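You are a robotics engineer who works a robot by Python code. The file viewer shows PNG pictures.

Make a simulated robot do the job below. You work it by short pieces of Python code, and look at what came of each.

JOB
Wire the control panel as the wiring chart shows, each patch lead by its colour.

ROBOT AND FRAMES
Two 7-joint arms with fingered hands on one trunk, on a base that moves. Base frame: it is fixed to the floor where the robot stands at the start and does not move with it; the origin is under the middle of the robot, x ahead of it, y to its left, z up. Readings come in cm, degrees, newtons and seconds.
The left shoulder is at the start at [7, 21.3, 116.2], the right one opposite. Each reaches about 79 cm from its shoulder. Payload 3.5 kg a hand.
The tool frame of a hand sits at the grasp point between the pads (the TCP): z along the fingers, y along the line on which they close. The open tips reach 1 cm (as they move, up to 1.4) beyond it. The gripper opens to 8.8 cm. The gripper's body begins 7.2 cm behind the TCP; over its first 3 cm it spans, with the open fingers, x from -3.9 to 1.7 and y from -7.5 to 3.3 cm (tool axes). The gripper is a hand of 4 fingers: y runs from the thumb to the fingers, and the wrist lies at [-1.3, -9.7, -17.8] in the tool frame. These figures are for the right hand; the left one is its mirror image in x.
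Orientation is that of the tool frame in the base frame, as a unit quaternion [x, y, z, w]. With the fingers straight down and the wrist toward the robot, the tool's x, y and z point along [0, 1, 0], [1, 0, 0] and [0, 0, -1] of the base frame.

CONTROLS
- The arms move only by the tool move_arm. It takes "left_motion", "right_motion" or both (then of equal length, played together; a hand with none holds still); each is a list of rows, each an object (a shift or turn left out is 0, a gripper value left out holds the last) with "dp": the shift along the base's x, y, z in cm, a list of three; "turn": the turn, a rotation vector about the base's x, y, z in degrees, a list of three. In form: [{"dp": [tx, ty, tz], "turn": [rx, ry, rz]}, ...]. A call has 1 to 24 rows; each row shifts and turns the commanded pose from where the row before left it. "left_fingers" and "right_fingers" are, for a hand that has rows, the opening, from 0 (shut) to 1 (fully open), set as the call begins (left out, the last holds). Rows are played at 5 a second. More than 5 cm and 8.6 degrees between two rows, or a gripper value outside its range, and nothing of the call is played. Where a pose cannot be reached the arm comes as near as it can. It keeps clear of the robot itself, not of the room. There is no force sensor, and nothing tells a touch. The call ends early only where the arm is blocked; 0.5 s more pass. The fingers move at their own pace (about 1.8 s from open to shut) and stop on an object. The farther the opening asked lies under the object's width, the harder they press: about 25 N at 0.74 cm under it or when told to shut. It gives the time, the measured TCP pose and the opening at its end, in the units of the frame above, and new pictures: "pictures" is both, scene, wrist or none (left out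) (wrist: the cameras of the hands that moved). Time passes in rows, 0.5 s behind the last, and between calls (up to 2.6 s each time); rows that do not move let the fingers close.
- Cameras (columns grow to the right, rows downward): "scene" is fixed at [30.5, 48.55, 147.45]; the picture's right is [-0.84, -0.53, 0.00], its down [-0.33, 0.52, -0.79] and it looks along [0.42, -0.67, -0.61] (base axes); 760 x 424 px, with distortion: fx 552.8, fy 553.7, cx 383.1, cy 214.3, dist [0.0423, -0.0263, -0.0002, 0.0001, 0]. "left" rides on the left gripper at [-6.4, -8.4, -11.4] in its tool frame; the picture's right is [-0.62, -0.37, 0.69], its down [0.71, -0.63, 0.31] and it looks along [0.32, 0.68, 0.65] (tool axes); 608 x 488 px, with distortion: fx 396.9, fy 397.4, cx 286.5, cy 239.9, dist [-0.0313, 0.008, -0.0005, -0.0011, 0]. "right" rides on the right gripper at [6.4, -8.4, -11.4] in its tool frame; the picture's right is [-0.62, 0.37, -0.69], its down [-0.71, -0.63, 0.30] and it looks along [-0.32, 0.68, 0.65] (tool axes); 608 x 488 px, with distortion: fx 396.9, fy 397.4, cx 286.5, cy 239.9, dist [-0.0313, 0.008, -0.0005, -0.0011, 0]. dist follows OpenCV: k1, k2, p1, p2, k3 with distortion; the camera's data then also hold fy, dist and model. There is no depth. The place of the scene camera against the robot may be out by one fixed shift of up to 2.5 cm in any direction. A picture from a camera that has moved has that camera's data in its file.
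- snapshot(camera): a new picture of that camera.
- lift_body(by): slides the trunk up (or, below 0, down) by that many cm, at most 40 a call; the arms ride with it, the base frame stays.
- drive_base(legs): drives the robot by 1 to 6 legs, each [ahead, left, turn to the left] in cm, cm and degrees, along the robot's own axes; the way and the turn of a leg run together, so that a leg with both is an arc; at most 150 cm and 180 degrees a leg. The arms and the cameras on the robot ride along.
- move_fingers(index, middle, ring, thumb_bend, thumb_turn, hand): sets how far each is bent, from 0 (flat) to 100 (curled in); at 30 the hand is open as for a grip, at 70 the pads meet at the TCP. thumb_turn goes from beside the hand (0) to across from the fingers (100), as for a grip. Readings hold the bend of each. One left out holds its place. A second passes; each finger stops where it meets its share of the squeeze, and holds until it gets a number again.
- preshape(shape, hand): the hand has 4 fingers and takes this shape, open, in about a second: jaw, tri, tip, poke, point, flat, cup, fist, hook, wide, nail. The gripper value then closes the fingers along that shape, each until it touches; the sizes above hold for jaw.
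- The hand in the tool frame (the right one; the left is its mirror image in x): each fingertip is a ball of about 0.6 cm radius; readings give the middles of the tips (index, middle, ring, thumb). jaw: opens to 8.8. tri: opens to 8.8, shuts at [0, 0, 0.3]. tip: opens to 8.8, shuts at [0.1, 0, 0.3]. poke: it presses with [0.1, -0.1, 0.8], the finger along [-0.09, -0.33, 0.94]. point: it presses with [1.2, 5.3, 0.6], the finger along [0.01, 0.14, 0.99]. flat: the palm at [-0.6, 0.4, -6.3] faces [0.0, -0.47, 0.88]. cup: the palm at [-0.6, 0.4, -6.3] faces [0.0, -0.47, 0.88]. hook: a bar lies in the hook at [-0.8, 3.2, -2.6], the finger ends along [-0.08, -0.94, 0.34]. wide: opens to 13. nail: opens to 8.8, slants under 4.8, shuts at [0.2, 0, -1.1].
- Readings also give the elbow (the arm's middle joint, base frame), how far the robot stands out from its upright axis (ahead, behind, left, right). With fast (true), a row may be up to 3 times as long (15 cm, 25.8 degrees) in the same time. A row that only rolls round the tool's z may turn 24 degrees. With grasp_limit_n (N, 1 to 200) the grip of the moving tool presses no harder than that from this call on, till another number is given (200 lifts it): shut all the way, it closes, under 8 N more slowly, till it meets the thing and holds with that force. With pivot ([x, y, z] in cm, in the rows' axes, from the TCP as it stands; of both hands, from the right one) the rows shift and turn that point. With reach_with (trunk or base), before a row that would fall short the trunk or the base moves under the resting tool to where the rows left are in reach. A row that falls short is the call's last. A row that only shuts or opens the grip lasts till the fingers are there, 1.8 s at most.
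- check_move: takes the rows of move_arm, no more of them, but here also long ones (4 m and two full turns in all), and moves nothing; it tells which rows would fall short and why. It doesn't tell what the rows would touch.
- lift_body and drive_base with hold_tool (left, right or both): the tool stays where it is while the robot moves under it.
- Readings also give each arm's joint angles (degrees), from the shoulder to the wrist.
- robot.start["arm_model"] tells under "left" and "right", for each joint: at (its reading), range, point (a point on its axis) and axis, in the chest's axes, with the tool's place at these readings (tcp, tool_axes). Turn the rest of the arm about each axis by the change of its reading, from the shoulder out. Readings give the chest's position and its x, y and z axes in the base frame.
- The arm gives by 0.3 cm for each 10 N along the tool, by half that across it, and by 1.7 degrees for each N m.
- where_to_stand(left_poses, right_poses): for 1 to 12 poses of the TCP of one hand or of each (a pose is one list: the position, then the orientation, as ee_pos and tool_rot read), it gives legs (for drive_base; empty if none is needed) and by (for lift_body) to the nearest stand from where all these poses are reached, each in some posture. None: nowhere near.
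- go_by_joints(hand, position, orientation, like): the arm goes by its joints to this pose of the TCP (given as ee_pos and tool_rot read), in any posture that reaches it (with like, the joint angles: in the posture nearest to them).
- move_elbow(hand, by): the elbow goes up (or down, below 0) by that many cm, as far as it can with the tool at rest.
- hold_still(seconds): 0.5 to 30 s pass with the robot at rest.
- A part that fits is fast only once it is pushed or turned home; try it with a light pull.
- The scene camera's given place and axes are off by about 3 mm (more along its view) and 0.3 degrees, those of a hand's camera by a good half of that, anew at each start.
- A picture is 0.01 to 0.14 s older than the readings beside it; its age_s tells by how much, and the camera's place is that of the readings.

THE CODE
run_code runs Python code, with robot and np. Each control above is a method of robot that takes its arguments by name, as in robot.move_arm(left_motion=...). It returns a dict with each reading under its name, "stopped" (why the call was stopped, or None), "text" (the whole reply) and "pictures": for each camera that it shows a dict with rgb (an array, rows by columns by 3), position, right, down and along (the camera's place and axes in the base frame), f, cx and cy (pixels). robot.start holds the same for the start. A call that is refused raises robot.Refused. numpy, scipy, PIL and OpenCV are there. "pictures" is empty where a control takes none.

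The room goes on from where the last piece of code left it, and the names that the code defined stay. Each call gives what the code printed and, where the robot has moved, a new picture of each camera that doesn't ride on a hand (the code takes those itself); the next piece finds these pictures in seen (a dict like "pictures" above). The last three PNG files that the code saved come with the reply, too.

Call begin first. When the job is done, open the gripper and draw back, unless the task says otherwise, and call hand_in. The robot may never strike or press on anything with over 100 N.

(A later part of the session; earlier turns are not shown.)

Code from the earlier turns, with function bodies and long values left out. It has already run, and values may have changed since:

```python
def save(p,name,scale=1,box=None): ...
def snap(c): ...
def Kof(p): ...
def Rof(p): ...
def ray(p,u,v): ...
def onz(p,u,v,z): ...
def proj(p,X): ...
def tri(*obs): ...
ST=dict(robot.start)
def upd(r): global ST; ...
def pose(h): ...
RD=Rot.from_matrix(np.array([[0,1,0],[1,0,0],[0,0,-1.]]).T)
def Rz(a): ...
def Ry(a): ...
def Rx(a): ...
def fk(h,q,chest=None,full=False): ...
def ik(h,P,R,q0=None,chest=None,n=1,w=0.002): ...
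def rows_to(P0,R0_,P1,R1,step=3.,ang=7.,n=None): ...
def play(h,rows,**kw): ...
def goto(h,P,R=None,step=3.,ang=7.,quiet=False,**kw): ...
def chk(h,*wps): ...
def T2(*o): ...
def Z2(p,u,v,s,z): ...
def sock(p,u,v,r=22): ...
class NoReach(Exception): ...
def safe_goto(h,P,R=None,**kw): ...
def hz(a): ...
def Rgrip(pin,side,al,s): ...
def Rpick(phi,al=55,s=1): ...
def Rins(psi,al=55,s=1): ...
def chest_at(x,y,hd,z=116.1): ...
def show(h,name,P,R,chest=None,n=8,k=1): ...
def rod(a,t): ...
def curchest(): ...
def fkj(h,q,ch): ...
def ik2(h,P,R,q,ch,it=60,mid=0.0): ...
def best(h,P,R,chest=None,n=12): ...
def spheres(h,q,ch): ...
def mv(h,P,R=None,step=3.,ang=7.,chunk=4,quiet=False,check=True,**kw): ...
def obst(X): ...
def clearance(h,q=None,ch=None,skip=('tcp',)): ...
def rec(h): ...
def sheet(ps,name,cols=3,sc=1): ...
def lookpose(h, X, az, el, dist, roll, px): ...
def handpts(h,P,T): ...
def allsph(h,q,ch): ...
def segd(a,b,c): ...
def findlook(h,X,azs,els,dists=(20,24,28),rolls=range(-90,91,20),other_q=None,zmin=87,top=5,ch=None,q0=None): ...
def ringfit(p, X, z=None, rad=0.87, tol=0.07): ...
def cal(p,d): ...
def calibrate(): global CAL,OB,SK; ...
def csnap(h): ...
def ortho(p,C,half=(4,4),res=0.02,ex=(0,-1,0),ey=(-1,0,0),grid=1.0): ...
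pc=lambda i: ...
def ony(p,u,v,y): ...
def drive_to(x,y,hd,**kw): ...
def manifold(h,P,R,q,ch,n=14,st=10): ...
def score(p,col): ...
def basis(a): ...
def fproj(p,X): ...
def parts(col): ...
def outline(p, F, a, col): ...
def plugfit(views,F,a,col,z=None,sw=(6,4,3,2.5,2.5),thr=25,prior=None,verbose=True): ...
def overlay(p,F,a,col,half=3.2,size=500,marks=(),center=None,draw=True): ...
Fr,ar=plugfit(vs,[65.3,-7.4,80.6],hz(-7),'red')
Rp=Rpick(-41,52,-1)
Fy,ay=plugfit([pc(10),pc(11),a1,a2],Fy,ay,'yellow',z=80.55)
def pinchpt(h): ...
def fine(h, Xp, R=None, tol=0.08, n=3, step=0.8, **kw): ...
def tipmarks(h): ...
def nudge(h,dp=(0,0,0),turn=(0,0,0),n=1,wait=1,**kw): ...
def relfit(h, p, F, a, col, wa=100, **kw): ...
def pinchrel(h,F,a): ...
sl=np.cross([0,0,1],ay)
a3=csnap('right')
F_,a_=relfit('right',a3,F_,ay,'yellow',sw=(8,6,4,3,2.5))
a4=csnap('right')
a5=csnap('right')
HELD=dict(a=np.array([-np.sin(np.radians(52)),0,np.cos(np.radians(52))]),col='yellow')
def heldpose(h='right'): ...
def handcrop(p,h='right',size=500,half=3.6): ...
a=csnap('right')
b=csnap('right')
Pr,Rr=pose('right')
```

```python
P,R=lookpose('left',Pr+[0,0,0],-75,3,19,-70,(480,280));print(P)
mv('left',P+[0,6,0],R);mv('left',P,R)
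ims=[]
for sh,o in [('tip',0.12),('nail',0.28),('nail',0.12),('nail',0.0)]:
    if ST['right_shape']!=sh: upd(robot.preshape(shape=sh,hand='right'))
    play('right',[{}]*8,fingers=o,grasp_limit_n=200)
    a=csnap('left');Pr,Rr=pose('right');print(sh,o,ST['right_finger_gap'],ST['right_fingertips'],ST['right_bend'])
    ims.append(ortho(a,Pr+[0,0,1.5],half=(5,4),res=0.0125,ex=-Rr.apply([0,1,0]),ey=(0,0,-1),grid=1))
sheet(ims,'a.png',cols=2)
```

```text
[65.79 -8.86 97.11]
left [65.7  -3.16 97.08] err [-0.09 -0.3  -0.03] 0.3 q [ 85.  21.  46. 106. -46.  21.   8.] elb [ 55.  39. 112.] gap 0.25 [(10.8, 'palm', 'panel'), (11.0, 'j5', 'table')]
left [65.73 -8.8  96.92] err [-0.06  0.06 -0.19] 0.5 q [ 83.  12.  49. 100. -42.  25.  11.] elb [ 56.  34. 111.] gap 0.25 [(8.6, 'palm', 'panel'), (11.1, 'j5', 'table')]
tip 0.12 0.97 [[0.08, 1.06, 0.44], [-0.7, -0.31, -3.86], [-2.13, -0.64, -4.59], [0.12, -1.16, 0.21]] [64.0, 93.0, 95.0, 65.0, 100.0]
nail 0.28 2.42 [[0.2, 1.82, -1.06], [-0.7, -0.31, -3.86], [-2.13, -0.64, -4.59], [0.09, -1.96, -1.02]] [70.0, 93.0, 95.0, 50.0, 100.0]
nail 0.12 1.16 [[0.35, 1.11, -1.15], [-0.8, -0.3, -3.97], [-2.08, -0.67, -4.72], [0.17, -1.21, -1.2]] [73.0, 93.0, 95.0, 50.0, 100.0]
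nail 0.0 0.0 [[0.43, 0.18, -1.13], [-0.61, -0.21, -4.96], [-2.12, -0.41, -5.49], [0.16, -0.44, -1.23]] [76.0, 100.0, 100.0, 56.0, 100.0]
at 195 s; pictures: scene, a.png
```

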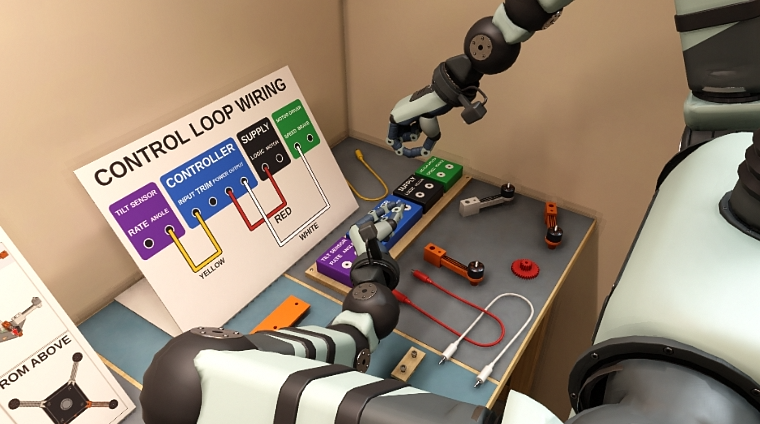

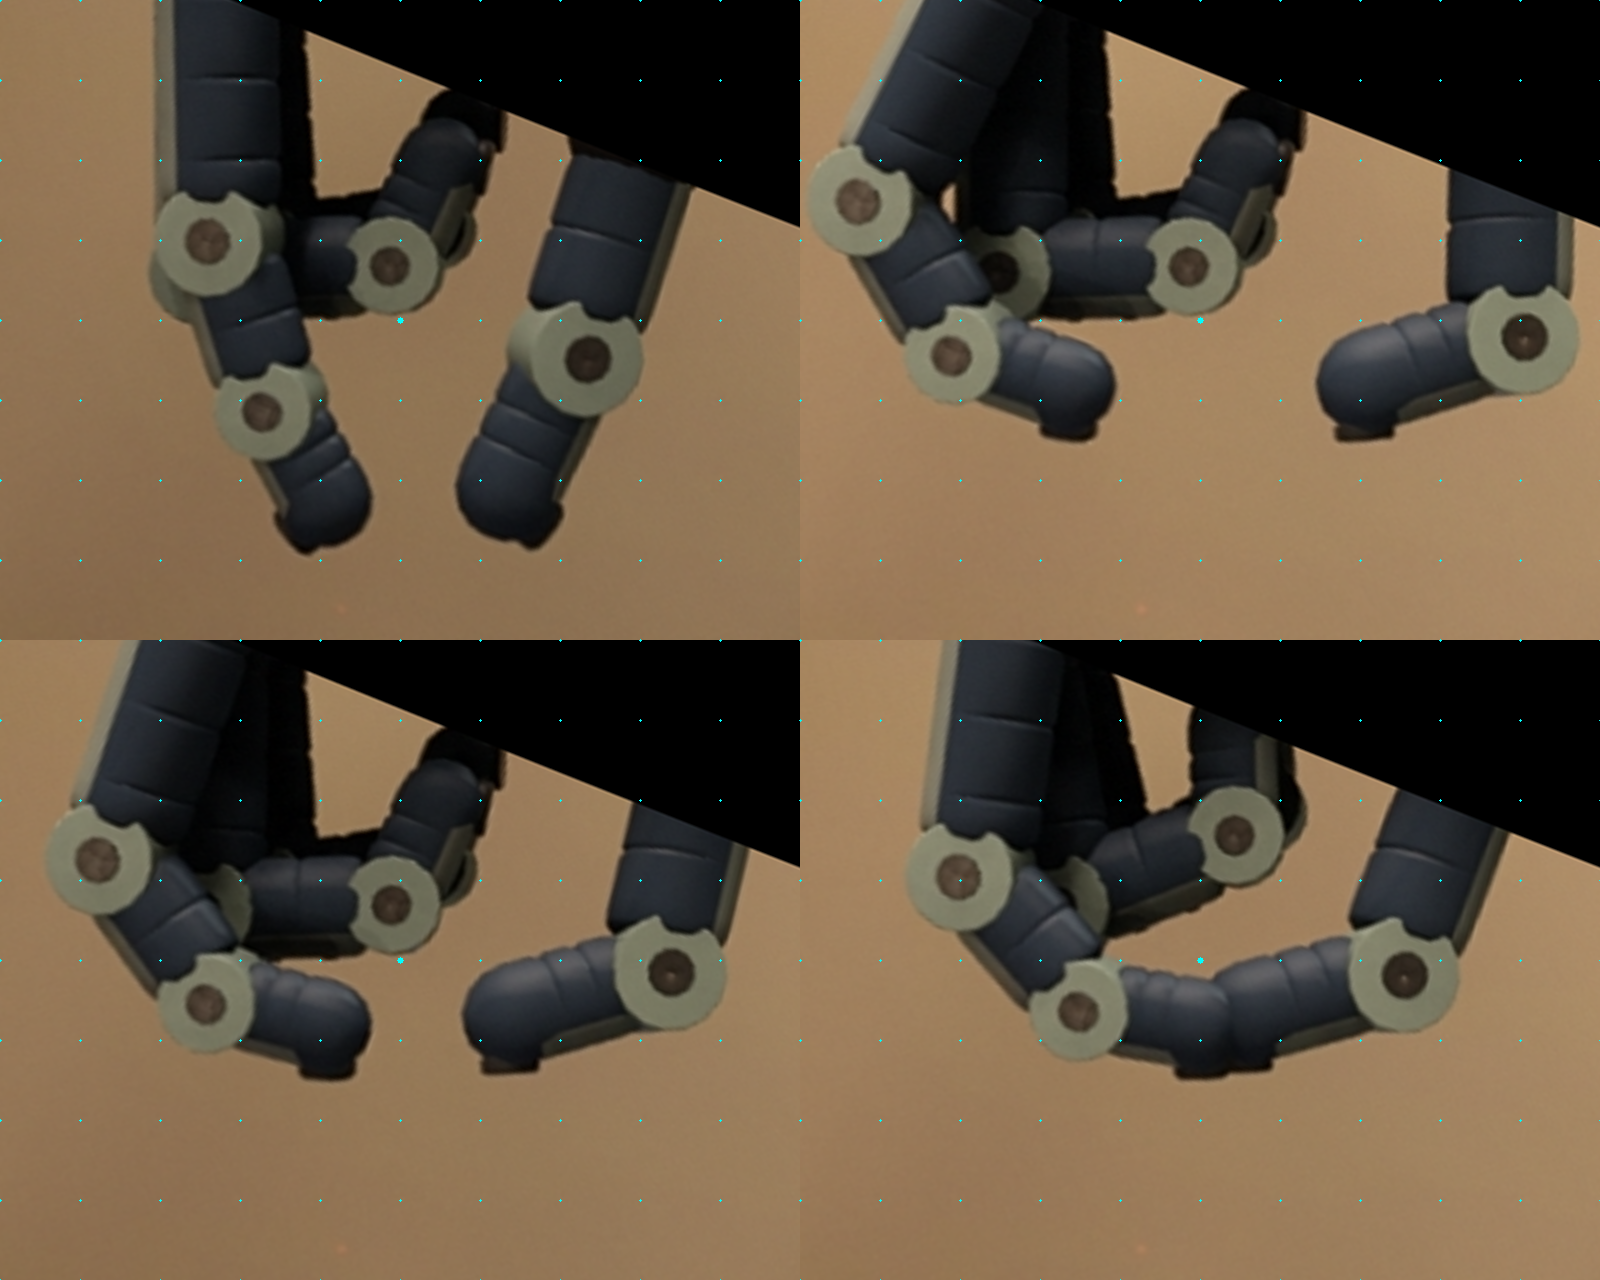

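```python
mv('left',[64,8,99],Rins(-50,45,1))
Rp=Rpick(-8,90,-1); G=Fr-1.4*ar
play('right',[{}],fingers=0.27)
mv('right',[G[0],G[1]-1,92],Rp)
m,q,pts=best('right',G,Rp)[0]
res=findlook('left',G,[-50,-70,-90,-110],[15,25],dists=(20,24,28),top=5,zmin=86,other_q=q)
```

```text
left [64.02  8.23 99.25] err [0.02 0.23 0.25] 0.3 q [129. -10.  60. 134.  80.  33. 112.] elb [ 50.  22. 133.] gap 0.25 [(20.8, 'palm', 'table'), (21.9, 'upper', 'scenecam')]
right [63.59 -8.19 91.97] err [-0.17  0.   -0.03] 0.3 q [134.  10. -11. 112. -41. -22. -82.] elb [ 49. -18. 135.] gap 2.35 [(13.3, 'palm', 'panel'), (16.6, 'palm', 'table')]
57 {'az': -50, 'el': 25, 'dist': 28, 'roll': 90, 'px': (330, 110), 'm': 15} [61.  7. 87.] [121.  -7.  31. 129.   4.  54. -70.]
76 {'az': -110, 'el': 25, 'dist': 28, 'roll': 50, 'px': (480, 280), 'm': 6} [72.  1. 90.] [  67.  -17. -107.   11.   15.  105.   79.]
at 203 s; pictures: scene
```

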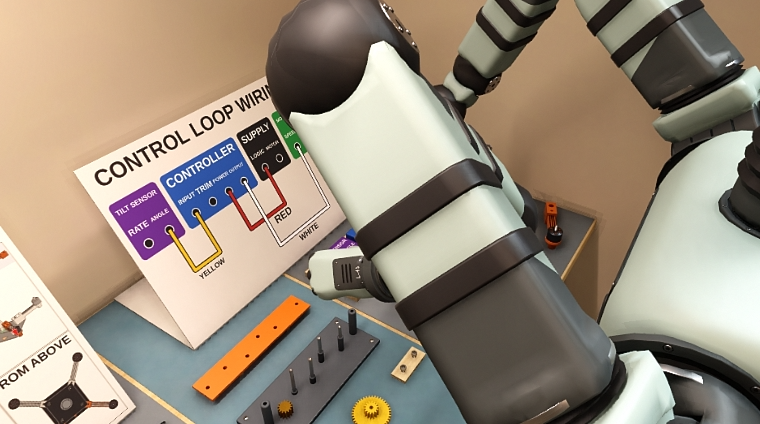

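```python
res=findlook('left',G,[-40,-60,-80,-100],[25,32,40],dists=(22,26,30),rolls=range(-90,151,20),top=4,zmin=88,other_q=q)
_,inf,P,R,ql=res[0]
mv('left',P+[0,2,3],R);mv('left',P,R)
fine('right',G+[0,0,3],Rp,n=1,step=2)
a=csnap('right');b=csnap('left')
Fr,ar=plugfit([a,b],Fr,ar,'red',z=80.55)
sheet([a,b,overlay(a,Fr,ar,'red',size=488),overlay(b,Fr,ar,'red',size=488)],'a.png',cols=2)
```

```text
40 {'az': -100, 'el': 40, 'dist': 26, 'roll': 150, 'px': (480, 280), 'm': 26} [60. -0. 91.] [ 91.  20.  81.  99.  45. -25. 146.]
40 {'az': -100, 'el': 32, 'dist': 26, 'roll': 150, 'px': (480, 280), 'm': 33} [61.  1. 90.] [ 86.  26.  80.  99.  40. -27. 139.]
41 {'az': -100, 'el': 32, 'dist': 26, 'roll': 150, 'px': (330, 110), 'm': 27} [68. -1. 93.] [ 76.  31.  86. 105.  22.   1. 145.]
41 {'az': -80, 'el': 25, 'dist': 26, 'roll': 150, 'px': (330, 110), 'm': 24} [65.  2. 92.] [ 68.  36.  80. 120.   1.  28. 144.]
left [60.48  1.62 94.02] err [ 0.07 -0.19 -0.23] 0.3 q [ 98.  24.  77. 104.  42. -29. 150.] elb [ 55.  40. 119.] gap 0.25 [(16.3, 'palm', 'table'), (17.2, 'cam', 'table')]
left [60.59 -0.21 91.42] err [ 0.18 -0.02  0.17] 0.3 q [ 95.  20.  76. 100.  40. -26. 148.] elb [ 56.  38. 118.] gap 0.25 [(13.6, 'palm', 'table'), (14.5, 'cam', 'table')]
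  pinch [63.7  -7.27 83.56] err [-0.07 -0.07  0.01] 0.2 gap 2.35 (4.6, 'palm', 'panel')
F [65.21 -7.46 80.61] a [ 0.99 -0.13 -0.02] az -7.6 n [114, 33] med 0.20 bias [-0.19  0.23]
at 214 s; pictures: scene, a.png
```

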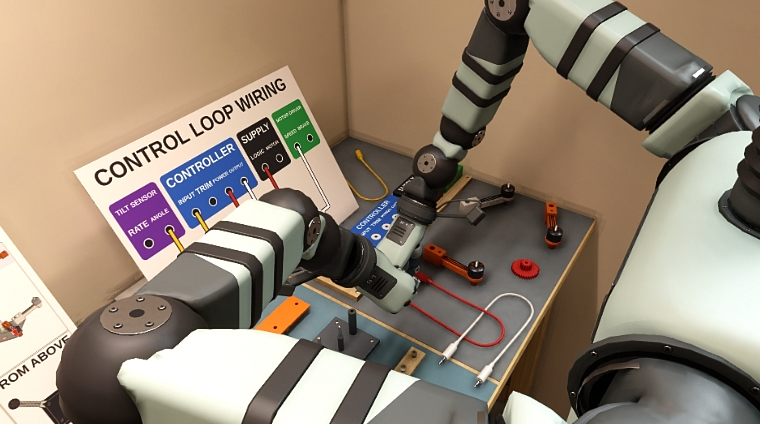

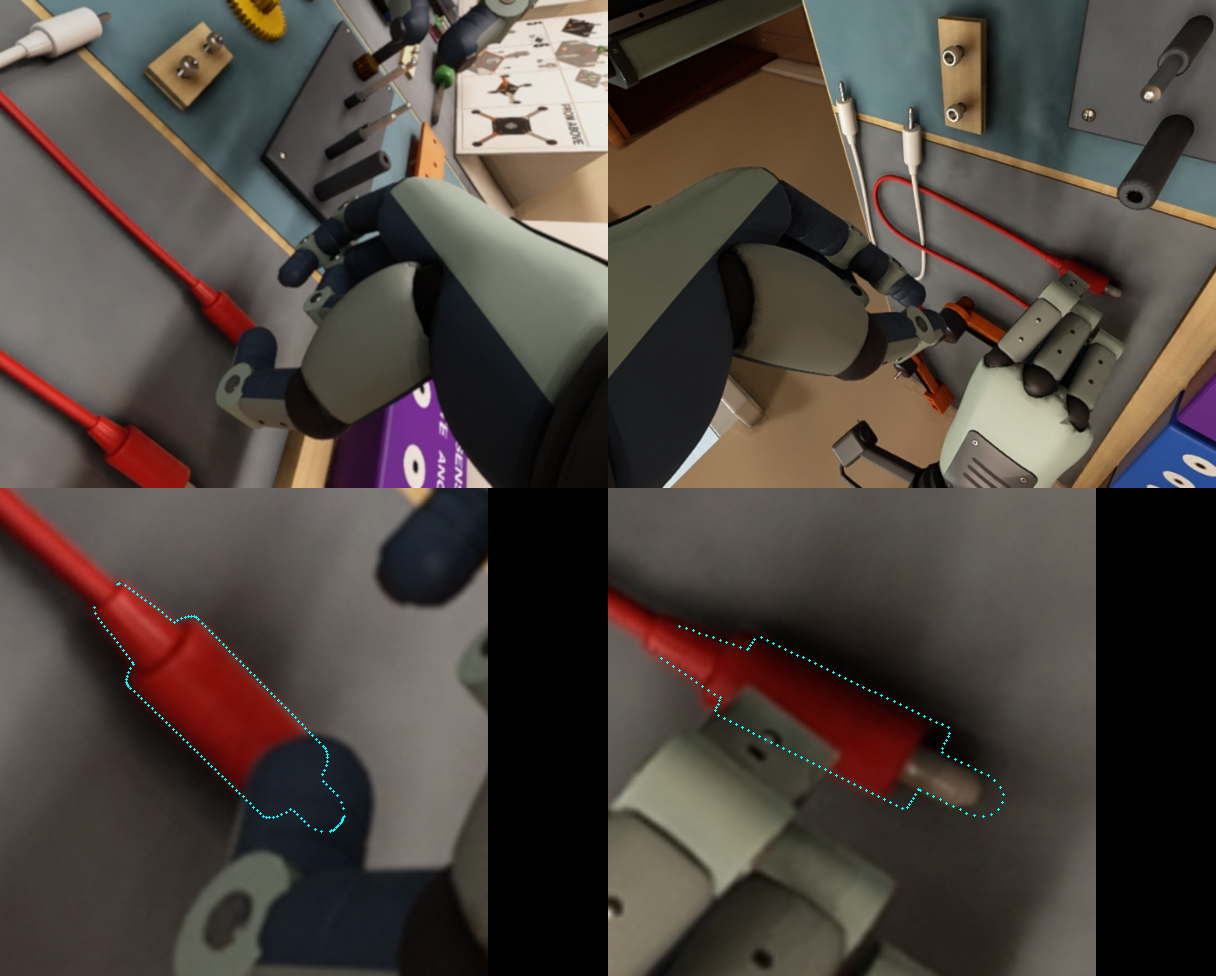

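```python
G=Fr-1.4*ar;G[2]=80.56
fine('right',G+[0,0,0.6],Rp,n=1,step=1)
a3=csnap('right');F_,a_=relfit('right',a3,Fr,ar,'red',sw=(8,6,4,3,2.5));pinchrel('right',F_,a_)
d=(F_-1.4*a_)-pinchpt('right');print(d)
nudge('right',[d[0],d[1],0],wait=0);nudge('right',[0,0,d[2]])
a3=csnap('right');F_,a_=relfit('right',a3,Fr,ar,'red',sw=(8,6,4,3,2.5));pinchrel('right',F_,a_)
ims=[handcrop(a3,size=400)];ims2=[overlay(csnap('left'),F_,a_,'red',size=400,draw=False)]
def log(tag):
    print(tag,ST['time_s'],ST['right_finger_gap'],ST['right_fingertips'][0],ST['right_fingertips'][3],ST['right_bend'])
    ims.append(handcrop(csnap('right'),size=400));ims2.append(overlay(csnap('left'),F_,a_,'red',size=400,draw=False))
play('right',[{}],fingers=0.0,grasp_limit_n=5);upd(robot.hold_still(seconds=1));log('shut')
nudge('right',[0,0,1.6],n=2);log('lift')
upd(robot.hold_still(seconds=10));log('10s')
sheet(ims+ims2,'a.png',cols=4)
```

```text
pinch [63.89 -7.33 80.95] err [ 0.07 -0.05 -0.21] 0.2 gap 2.35 (2.6, 'palm', 'panel')
F [65.2  -7.42 80.46] a [ 0.99 -0.13 -0.02] az -7.6 n [149] med 0.25 bias [-0.05]
pinch: behind face 1.32, left -0.08, above axis 0.46
[-0.08  0.09 -0.46]
F [65.14 -7.4  80.51] a [ 0.99 -0.14 -0.02] az -7.7 n [150] med 0.21 bias [0.04]
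pinch: behind face 1.32, left 0.09, above axis 0.19
shut 218.5 0.62 [0.35, 0.7, -0.95] [0.19, -1.26, -1.24] [74.0, 99.0, 100.0, 50.0, 100.0]
lift 219.5 0.6 [0.35, 0.7, -0.95] [0.18, -1.24, -1.07] [74.0, 99.0, 100.0, 50.0, 100.0]
10s 229.7 0.6 [0.35, 0.7, -0.95] [0.18, -1.24, -1.07] [74.0, 99.0, 100.0, 50.0, 100.0]
at 230 s; pictures: scene, a.png
```

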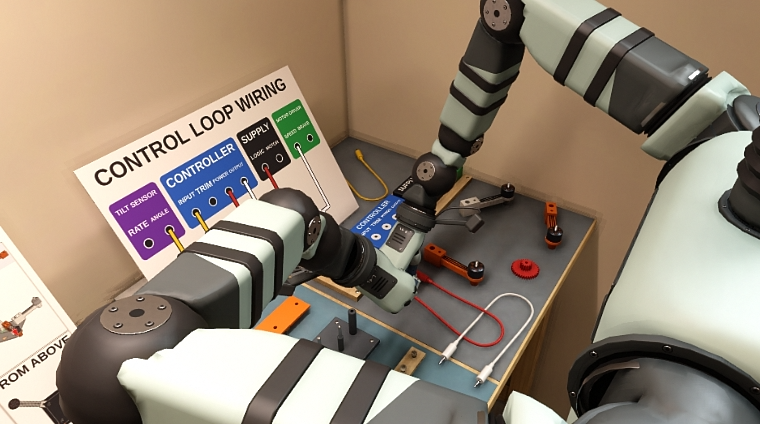

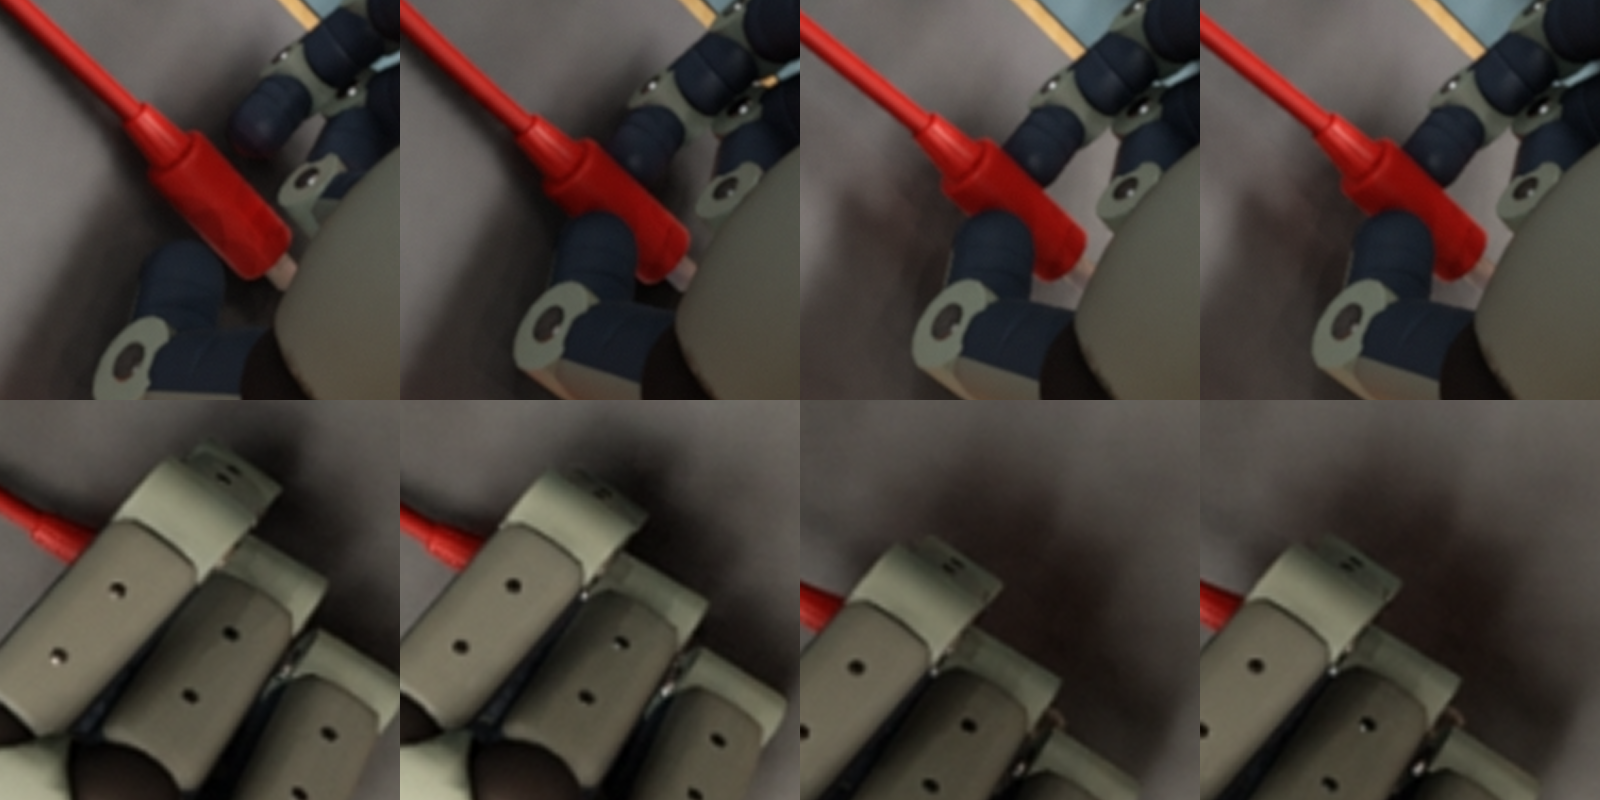

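```python
ims=[];ims2=[]
def log(tag,h='right'):
    print(tag,ST['time_s'],ST[h+'_finger_gap'],ST[h+'_fingertips'][0],ST[h+'_fingertips'][3],ST[h+'_bend'])
    ims.append(handcrop(csnap(h),h,size=400))
nudge('right',[0,0,-0.7])
for f in (10,15,25):
    play('right',[{}]*5,fingers=0.0,grasp_limit_n=f);log(f)
    upd(robot.hold_still(seconds=8));log('8s')
sheet(ims,'a.png',cols=3)
```

```text
10 231.3 0.54 [0.56, 0.69, -0.99] [0.34, -1.16, -1.13] [75.0, 100.0, 100.0, 50.0, 100.0]
8s 239.3 0.51 [0.56, 0.69, -0.99] [0.4, -1.24, -1.15] [75.0, 100.0, 100.0, 50.0, 100.0]
15 240.4 0.39 [0.26, 0.69, -1.04] [0.59, -1.11, -1.12] [75.0, 100.0, 100.0, 50.0, 100.0]
8s 248.4 0.44 [0.26, 0.69, -1.04] [0.27, -1.13, -1.04] [75.0, 100.0, 100.0, 50.0, 100.0]
25 249.5 0.4 [0.26, 0.69, -1.04] [0.12, -1.12, -1.22] [75.0, 100.0, 100.0, 50.0, 100.0]
8s 257.5 0.4 [0.26, 0.69, -1.04] [0.23, -1.0, -1.02] [75.0, 100.0, 100.0, 50.0, 100.0]
at 258 s; pictures: scene, a.png
```

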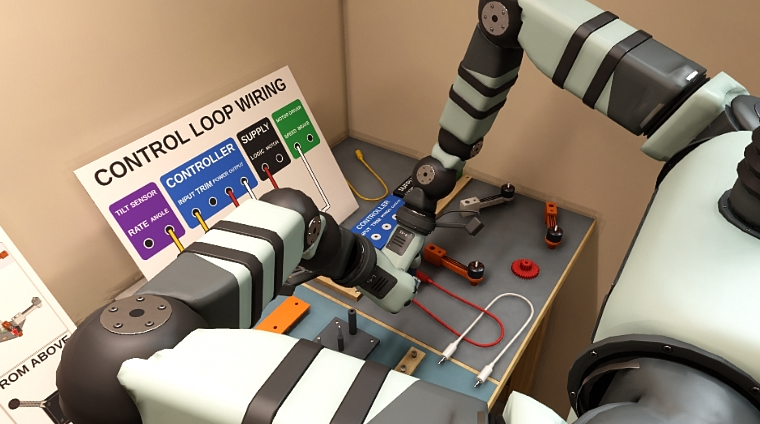

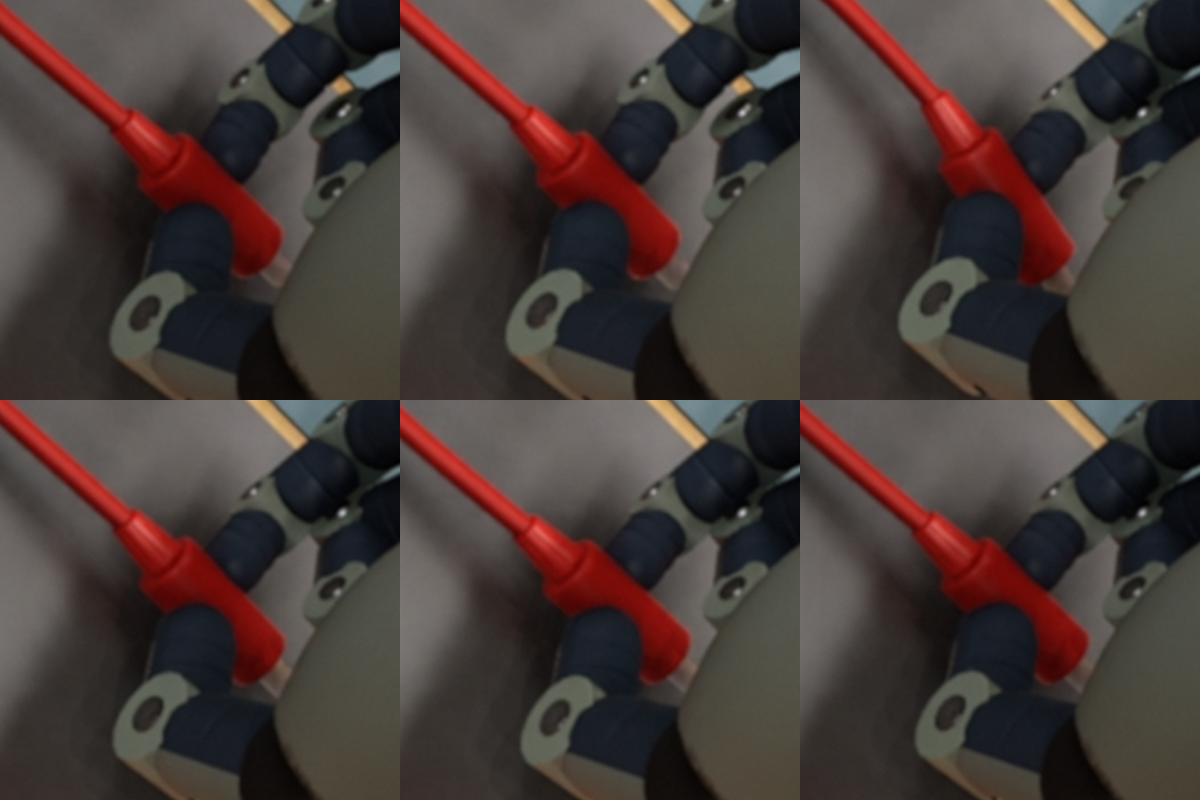

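```python
play('right',[{}]*3,fingers=0.0,grasp_limit_n=5)
nudge('right',[0,0,-0.8]);play('right',[{}]*4,fingers=0.27)
nudge('right',[0,0,3],n=2)
a=csnap('right');Fr,ar=plugfit([a],Fr,ar,'red',z=80.55,sw=(10,8,6,4,3,2.5))
mv('left',pose('left')[0]+[0,6,2])
def az(a): return np.degrees(np.arctan2(a[1],a[0]))
def settle_on(h,F,a,col,R,back=1.5,dz=0.1):
    G=F-back*a
    fine(h,G+[0,0,2.5],R,n=1,step=2)
    fine(h,G+[0,0,0.7],R,n=1,step=1)
    p=csnap(h);F_,a_=relfit(h,p,F,a,col,sw=(8,6,4,3,2.5),wa=30);pinchrel(h,F_,a_)
    d=(F_-back*a_)-pinchpt(h)
    nudge(h,[d[0],d[1],0],wait=0);nudge(h,[0,0,d[2]+dz])
    p=csnap(h);F_,a_=relfit(h,p,F,a,col,sw=(8,6,4,3,2.5),wa=30);pinchrel(h,F_,a_)
    return p,F_,a_
Rp=Rpick(az(ar),55,-1)
p,F_,a_=settle_on('right',Fr,ar,'red',Rp,dz=0.05)
ims=[handcrop(p,size=400)]
play('right',[{}],fingers=0.0,grasp_limit_n=5);upd(robot.hold_still(seconds=1));log('shut')
nudge('right',[0,0,1.2],n=2);log('lift')
upd(robot.hold_still(seconds=10));log('10s')
for f in (10,20):
    play('right',[{}]*5,fingers=0.0,grasp_limit_n=f);log(f)
    upd(robot.hold_still(seconds=8));log('8s')
sheet(ims,'a.png',cols=4)
```

```text
F [65.25 -7.65 80.55] a [ 0.99 -0.13  0.  ] az -7.4 n [120] med 0.20 bias [0.05]
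left [60.6   5.99 93.26] err [ 0.03  0.11 -0.24] 0.0 q [ 97.  32.  76. 107.  43. -29. 145.] elb [ 54.  43. 119.] gap 0.25 [(15.6, 'palm', 'table'), (16.5, 'cam', 'table')]
  pinch [63.79 -7.31 82.89] err [ 0.03  0.15 -0.16] 0.5 gap 2.46 (5.0, 'cam', 'table')
  pinch [63.7  -7.55 81.27] err [-0.07 -0.09  0.02] 0.4 gap 2.46 (3.4, 'cam', 'table')
F [65.25 -7.64 80.55] a [ 0.99 -0.14 -0.01] az -7.8 n [58] med 0.22 bias [-0.12]
pinch: behind face 1.56, left -0.12, above axis 0.71
F [65.22 -7.56 80.55] a [ 0.99 -0.13 -0.01] az -7.7 n [56] med 0.25 bias [-0.28]
pinch: behind face 1.53, left -0.10, above axis 0.19
shut 269.8 0.76 [0.27, 0.84, -1.03] [0.27, -1.33, -1.18] [74.0, 97.0, 99.0, 50.0, 100.0]
lift 270.7 0.75 [0.27, 0.84, -1.03] [0.21, -1.21, -1.07] [74.0, 97.0, 99.0, 50.0, 100.0]
10s 280.7 0.71 [0.32, 0.73, -1.05] [0.19, -1.34, -1.16] [74.0, 97.0, 99.0, 50.0, 100.0]
10 281.8 0.71 [0.32, 0.73, -1.05] [0.19, -1.34, -1.16] [74.0, 99.0, 100.0, 50.0, 100.0]
8s 289.8 0.66 [0.32, 0.73, -1.05] [0.18, -1.29, -1.11] [74.0, 99.0, 100.0, 50.0, 100.0]
20 290.9 0.61 [0.3, 0.68, -1.06] [0.18, -1.29, -1.11] [74.0, 100.0, 100.0, 50.0, 100.0]
8s 298.9 0.52 [0.54, 0.68, -1.0] [0.32, -1.25, -1.05] [75.0, 100.0, 100.0, 50.0, 100.0]
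at 299 s; pictures: scene, a.png
```

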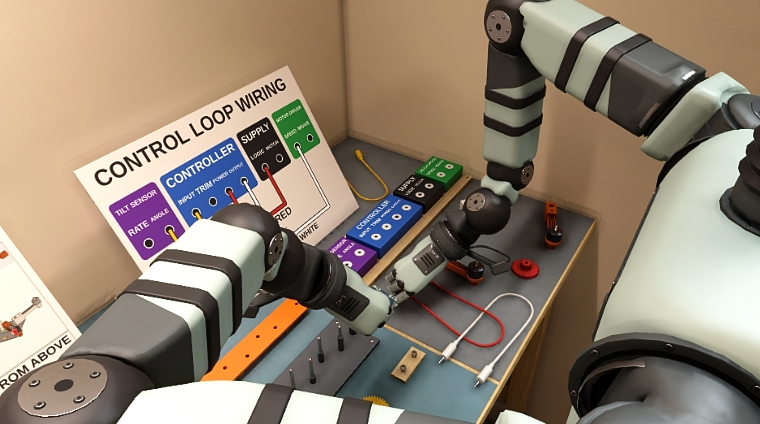

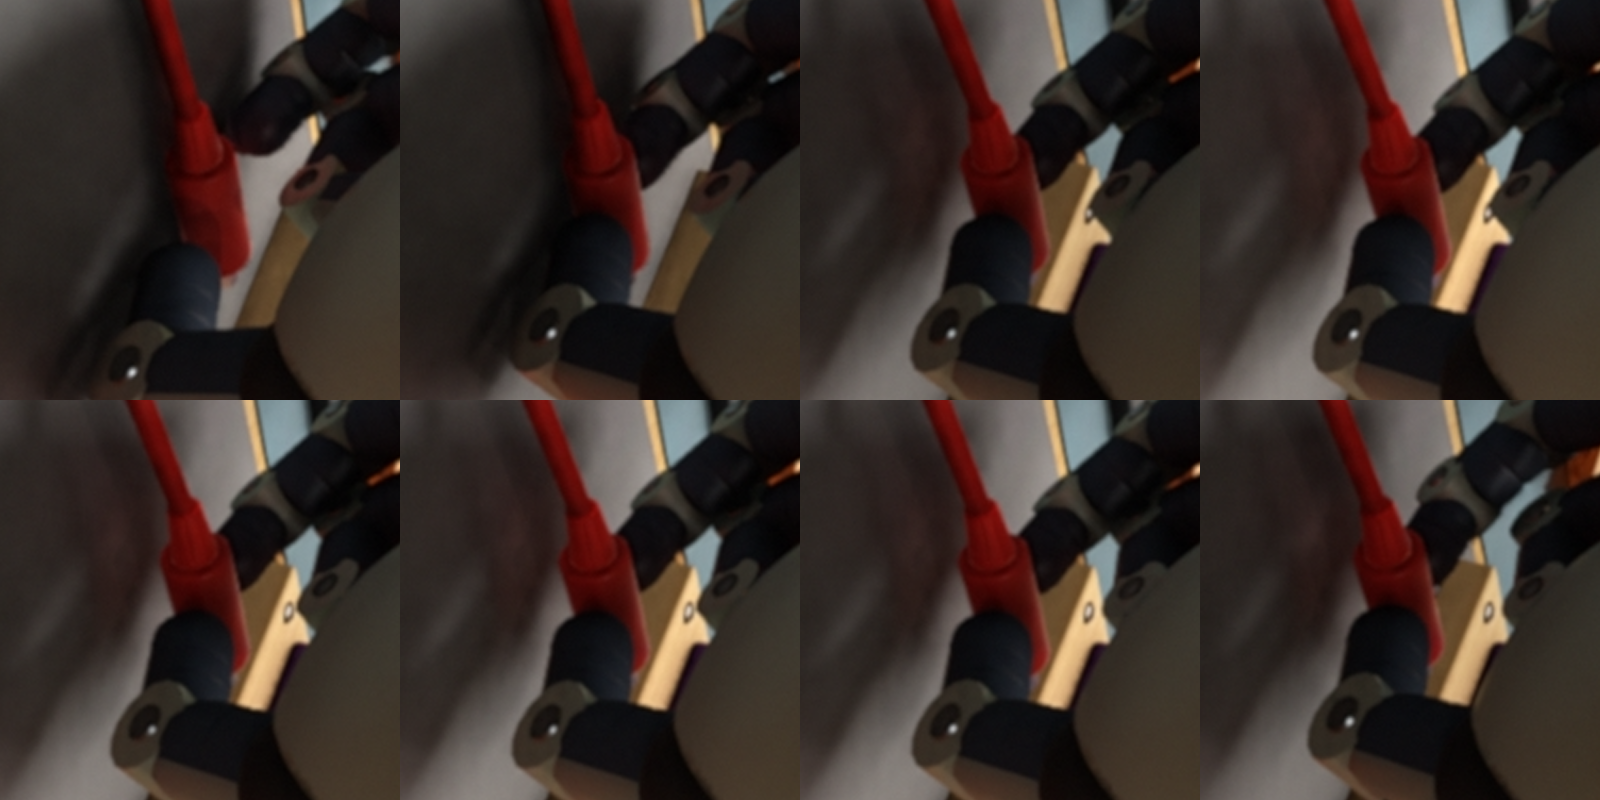

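```python
play('right',[{}]*3,fingers=0.0,grasp_limit_n=5)
nudge('right',[0,0,-1.1]);play('right',[{}]*4,fingers=0.27)
nudge('right',[0,0,4],n=2)
upd(robot.preshape(shape='tip',hand='right'));play('right',[{}]*6,fingers=0.27)
a=csnap('right');Fr,ar=plugfit([a],Fr,ar,'red',z=80.55,sw=(10,8,6,4,3,2.5))
Rp=Rpick(az(ar),55,-1)
p,F_,a_=settle_on('right',Fr,ar,'red',Rp,dz=0.0)
ims=[handcrop(p,size=400)]
play('right',[{}],fingers=0.0,grasp_limit_n=5);upd(robot.hold_still(seconds=3));log('shut')
nudge('right',[0,0,1.2],n=2);log('lift')
upd(robot.hold_still(seconds=10));log('10s')
for f in (10,20):
    play('right',[{}]*5,fingers=0.0,grasp_limit_n=f);log(f)
    upd(robot.hold_still(seconds=8));log('8s')
    if ST['right_finger_gap']<0.3: break
sheet(ims,'a.png',cols=4)
```

```text
F [65.16 -8.01 80.55] a [ 0.99 -0.16 -0.  ] az -9.4 n [107] med 0.20 bias [-0.31]
  pinch [63.76 -7.55 83.22] err [0.08 0.21 0.17] 0.2 gap 2.67 (6.2, 'cam', 'table')
  pinch [63.45 -7.7  81.43] err [-0.23  0.06  0.18] 0.3 gap 2.67 (4.3, 'cam', 'table')
F [65.09 -7.79 80.56] a [ 0.99 -0.17 -0.  ] az -9.6 n [56] med 0.31 bias [-0.35]
pinch: behind face 1.63, left -0.18, above axis 0.86
F [65.16 -7.93 80.62] a [ 0.98 -0.18  0.  ] az -10.2 n [46] med 0.17 bias [-0.1]
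pinch: behind face 1.67, left 0.14, above axis 0.20
shut 313.9 1.65 [0.03, 1.21, 0.17] [0.04, -0.84, 0.12] [65.0, 100.0, 100.0, 64.0, 100.0]
lift 314.9 1.19 [0.04, 1.21, 0.32] [0.06, -0.96, 0.26] [64.0, 98.0, 99.0, 65.0, 100.0]
10s 324.9 1.23 [0.02, 1.2, 0.35] [0.06, -0.96, 0.26] [65.0, 97.0, 99.0, 65.0, 100.0]
10 325.9 1.18 [0.07, 0.96, 0.26] [0.02, -1.01, 0.22] [66.0, 99.0, 100.0, 66.0, 100.0]
8s 333.9 0.98 [0.06, 1.13, 0.29] [0.02, -1.01, 0.22] [65.0, 99.0, 100.0, 66.0, 100.0]
20 335.0 0.87 [0.11, 1.02, 0.3] [-0.05, -0.8, 0.27] [66.0, 100.0, 100.0, 67.0, 100.0]
8s 343.0 0.87 [0.11, 1.02, 0.3] [-0.05, -0.8, 0.27] [66.0, 100.0, 100.0, 67.0, 100.0]
at 343 s; pictures: scene, a.png
```

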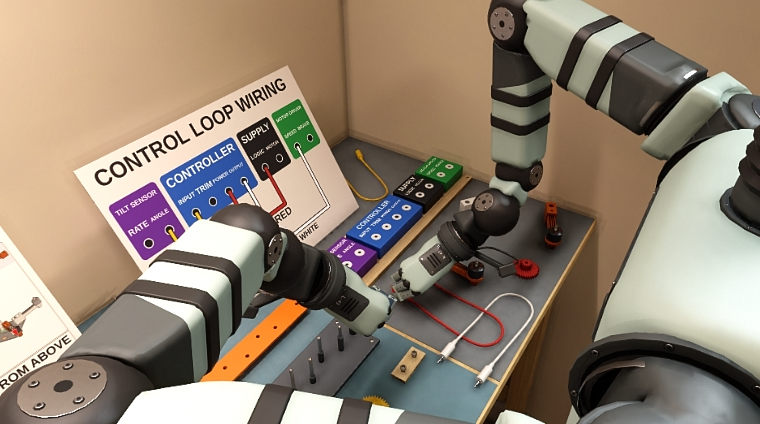

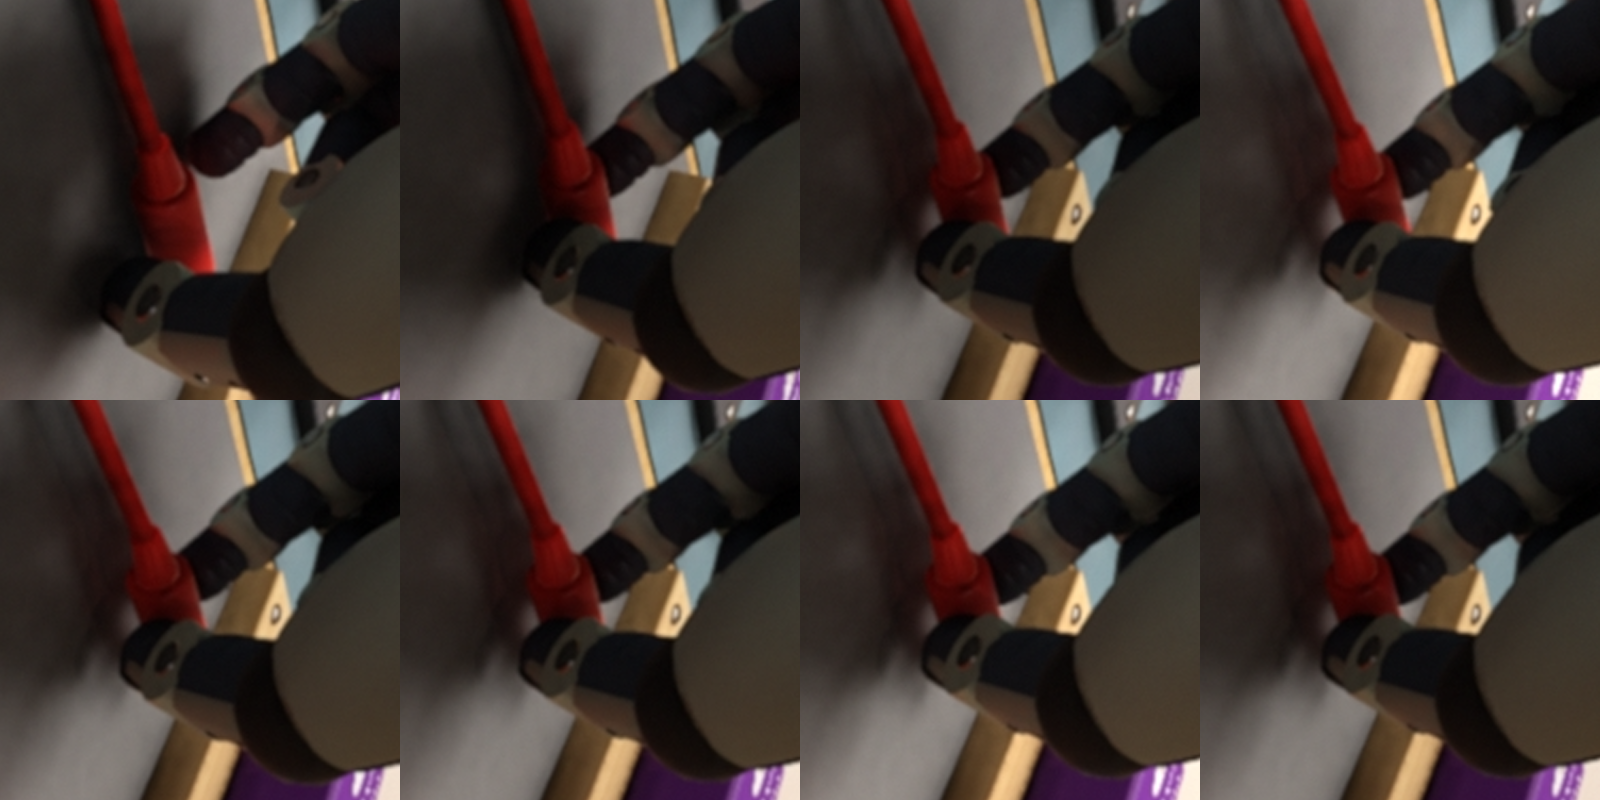

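```python
ims=[]
play('right',[{}]*3,fingers=0.0,grasp_limit_n=10);log('start')
mv('left',pose('left')[0]+[0,4,3])
nudge('right',[-1.5,0,3],n=3);log('up3')
nudge('right',[-2.5,0,3],n=3);log('up6')
P0,R0_=pose('right')
ax=R0_.apply([0,1,0]); 
for k in range(3):
    nudge('right',[0,0,0],turn=ax*20,n=3);log('pitch')
    print(pose('right')[1].apply([0,0,1]))
a=csnap('left')
sheet(ims,'a.png',cols=3);save(a,'b.png',1.5)
```

```text
start 344.0 0.94 [0.11, 1.02, 0.3] [0.08, -0.97, 0.24] [66.0, 100.0, 100.0, 67.0, 100.0]
left [60.45 10.12 96.42] err [-0.17  0.17  0.23] 0.2 q [102.  39.  76. 111.  46. -34. 144.] elb [ 51.  46. 121.] gap 0.25 [(18.5, 'palm', 'table'), (19.4, 'cam', 'table')]
up3 346.1 0.93 [0.13, 1.08, 0.34] [0.08, -0.97, 0.24] [65.0, 100.0, 100.0, 67.0, 100.0]
up6 347.2 0.93 [0.13, 1.08, 0.34] [0.08, -0.97, 0.24] [65.0, 100.0, 100.0, 67.0, 100.0]
pitch 348.4 0.94 [0.07, 1.05, 0.26] [0.08, -0.97, 0.24] [66.0, 100.0, 100.0, 67.0, 100.0]
[ 0.26 -0.04 -0.97]
pitch 349.5 0.94 [0.07, 1.05, 0.26] [0.08, -0.97, 0.24] [66.0, 100.0, 100.0, 67.0, 100.0]
[-0.09  0.01 -1.  ]
pitch 351.0 0.95 [0.16, 0.6, 0.11] [0.08, -0.43, 0.2] [71.0, 100.0, 100.0, 66.0, 100.0]
[-0.41  0.07 -0.91]
at 351 s; pictures: scene, a.png, b.png
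```

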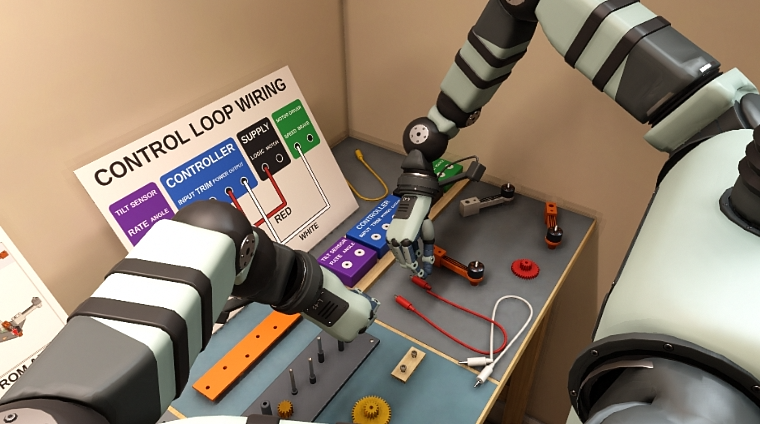

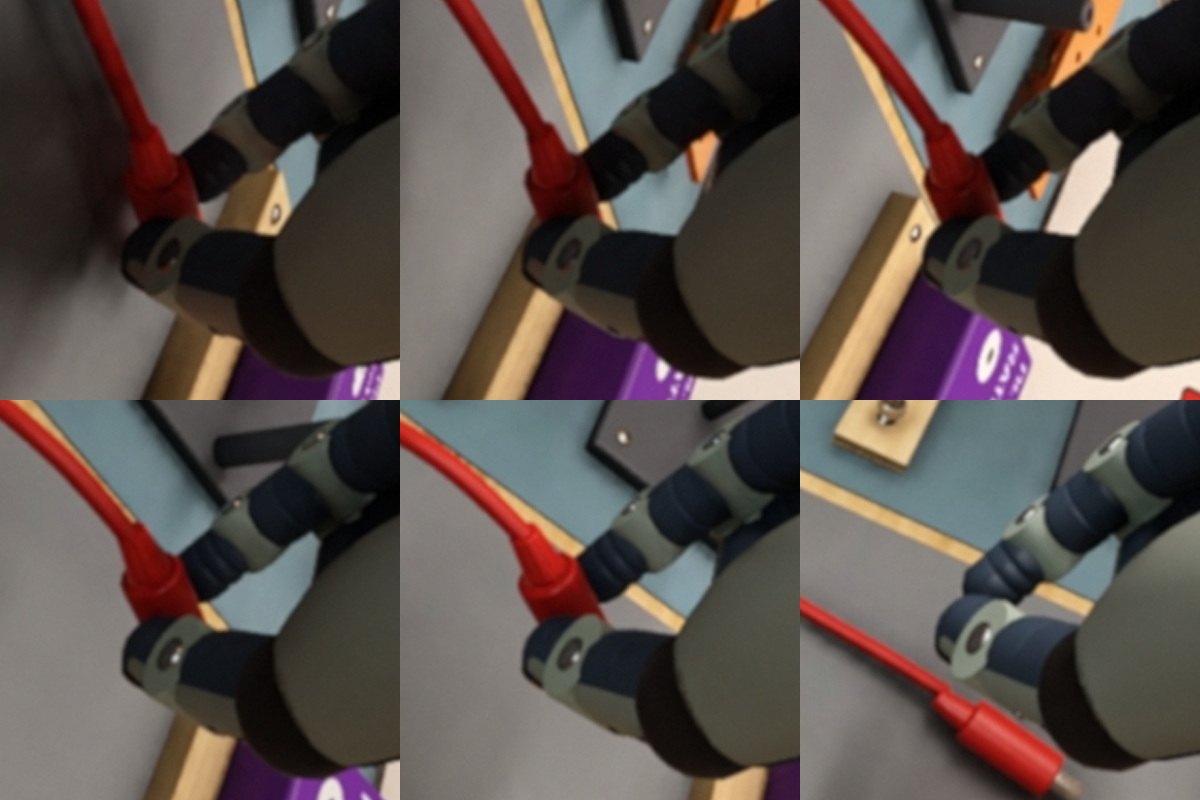

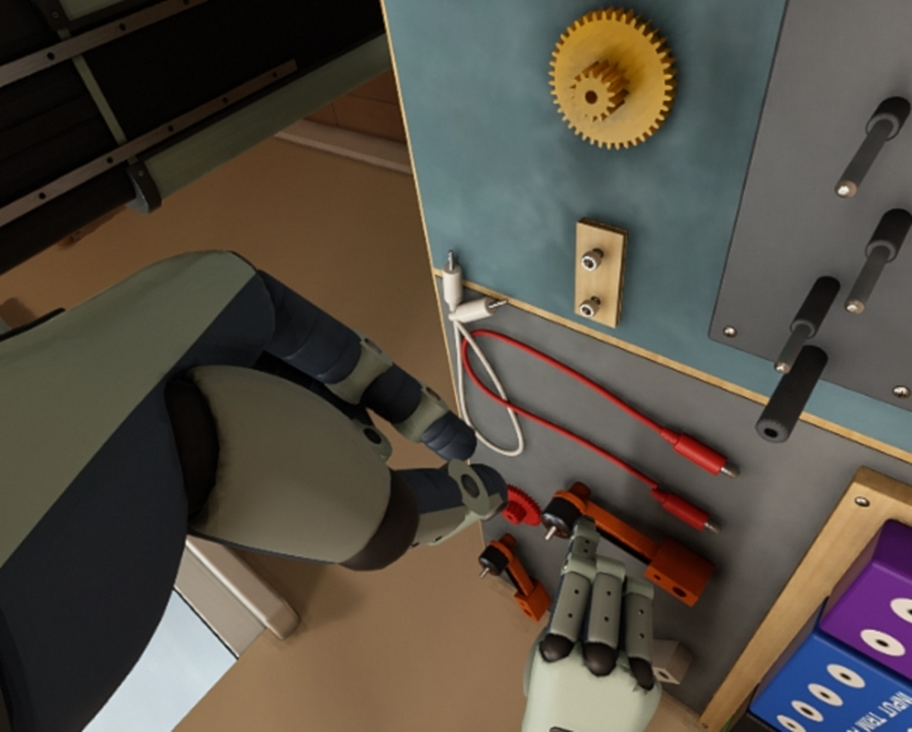

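```python
play('right',[{}]*2,fingers=0.3)
nudge('right',[0,0,9],n=3)
mv('left',[62,14,102],Rins(-50,45,1))
mv('right',[64,-22,100],Rz(45)*RD)
drive_to(11,8,0)
mv('right',[50,-17,96],Rz(15)*Ry(25)*RD)
a=csnap('right')
mv('left',[56,12,100],Ry(20)*RD)
mv('left',[50,8,94],Rz(-10)*Ry(25)*RD)
b=csnap('left')
sheet([ortho(p,[55,-8,80.2],half=(14,14),res=0.035,grid=2) for p in (a,b)],'a.png');sheet([a,b],'b.png')
```

```text
Traceback (most recent call last):
  File "code39", line 4, in <module>
    mv('left',[62,14,102],Rins(-50,45,1))
    ~~^^^^^^^^^^^^^^^^^^^^^^^^^^^^^^^^^^^
  File "code13", line 25, in mv
    if not t.startswith('every row is in reach'): raise NoReach(t)
                                                  ^^^^^^^^^^^^^^^^
NoReach: left hand would fall short: row 8 (row 8: joint 4 at its end (1 is at the shoulder); short by 0.5 cm and 8.0 degrees; the last pose is in reach with the trunk moved by -10.0 cm; with reach_with the robot looks for a place from which the rows are in reach)
left fingertips at the last pose, as now bent (base frame): [[62.8, 14.0, 101.8], [59.7, 16.0, 104.3], [58.5, 17.0, 103.8], [61.5, 13.0, 101.8]]
at 355 s; pictures: scene
```

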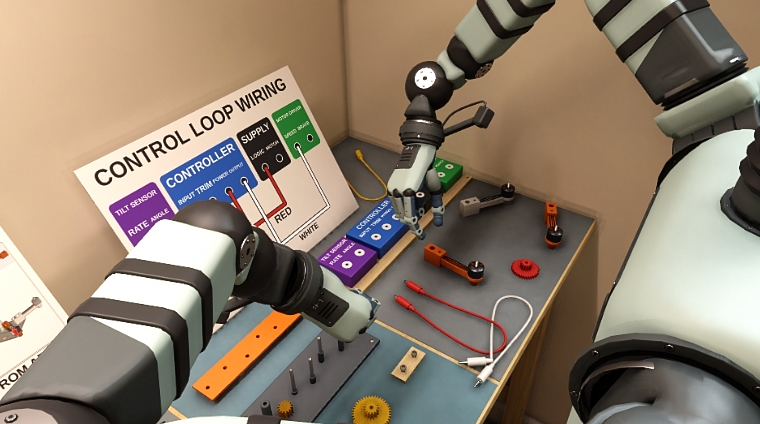

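```python
mv('left',[69,12,101],Rins(-40,35,1))
mv('right',[64,-22,100],Rz(45)*RD)
drive_to(11,8,0)
mv('right',[50,-17,96],Rz(15)*Ry(25)*RD)
a=csnap('right')
mv('left',[56,12,100],Ry(20)*RD)
mv('left',[50,8,94],Rz(-10)*Ry(25)*RD)
b=csnap('left')
sheet([ortho(p,[55,-8,80.2],half=(14,14),res=0.035,grid=2) for p in (a,b)],'a.png');sheet([a,b],'b.png')
```

```text
left [ 68.83  11.6  101.01] err [-0.17 -0.4   0.01] 0.4 q [137.  -5.  54. 122.  68.  14.  92.] elb [ 48.  25. 136.] gap 0.25 [(19.6, 'upper', 'scenecam'), (20.4, 'elbow', 'scenecam')]
right [ 63.95 -21.99 100.21] err [-0.05  0.01  0.21] 0.4 q [155.  18. -32. 117. -39. -21. -63.] elb [ 41. -23. 140.] gap 2.74 [(9.5, 'j5', 'wall'), (11.5, 'wrist', 'wall')]
base [10.75, 7.69, -0.0] [(16.9, 'elbow', 'scenecam'), (19.3, 'upper', 'scenecam')] [(9.1, 'j5', 'wall'), (11.0, 'wrist', 'wall')]
right [ 49.99 -16.8   95.93] err [-0.01  0.2  -0.07] 0.1 q [152.  -6. -18. 128. -19. -14. -21.] elb [ 34. -11. 141.] gap 2.74 [(20.2, 'palm', 'table'), (22.2, 'palm', 'panel')]
left [ 55.88  12.03 100.  ] err [-0.12  0.03  0.  ] 0.2 q [138.   8.  50. 108.  48. -18.   7.] elb [ 39.  31. 137.] gap 0.25 [(11.2, 'elbow', 'scenecam'), (16.7, 'upper', 'scenecam')]
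left [49.91  7.99 93.81] err [-0.09 -0.01 -0.19] 0.2 q [130.   1.  54. 113.  45. -13.   8.] elb [ 42.  28. 134.] gap 0.25 [(16.2, 'elbow', 'scenecam'), (18.0, 'palm', 'table')]
at 372 s; pictures: scene, a.png, b.png
```

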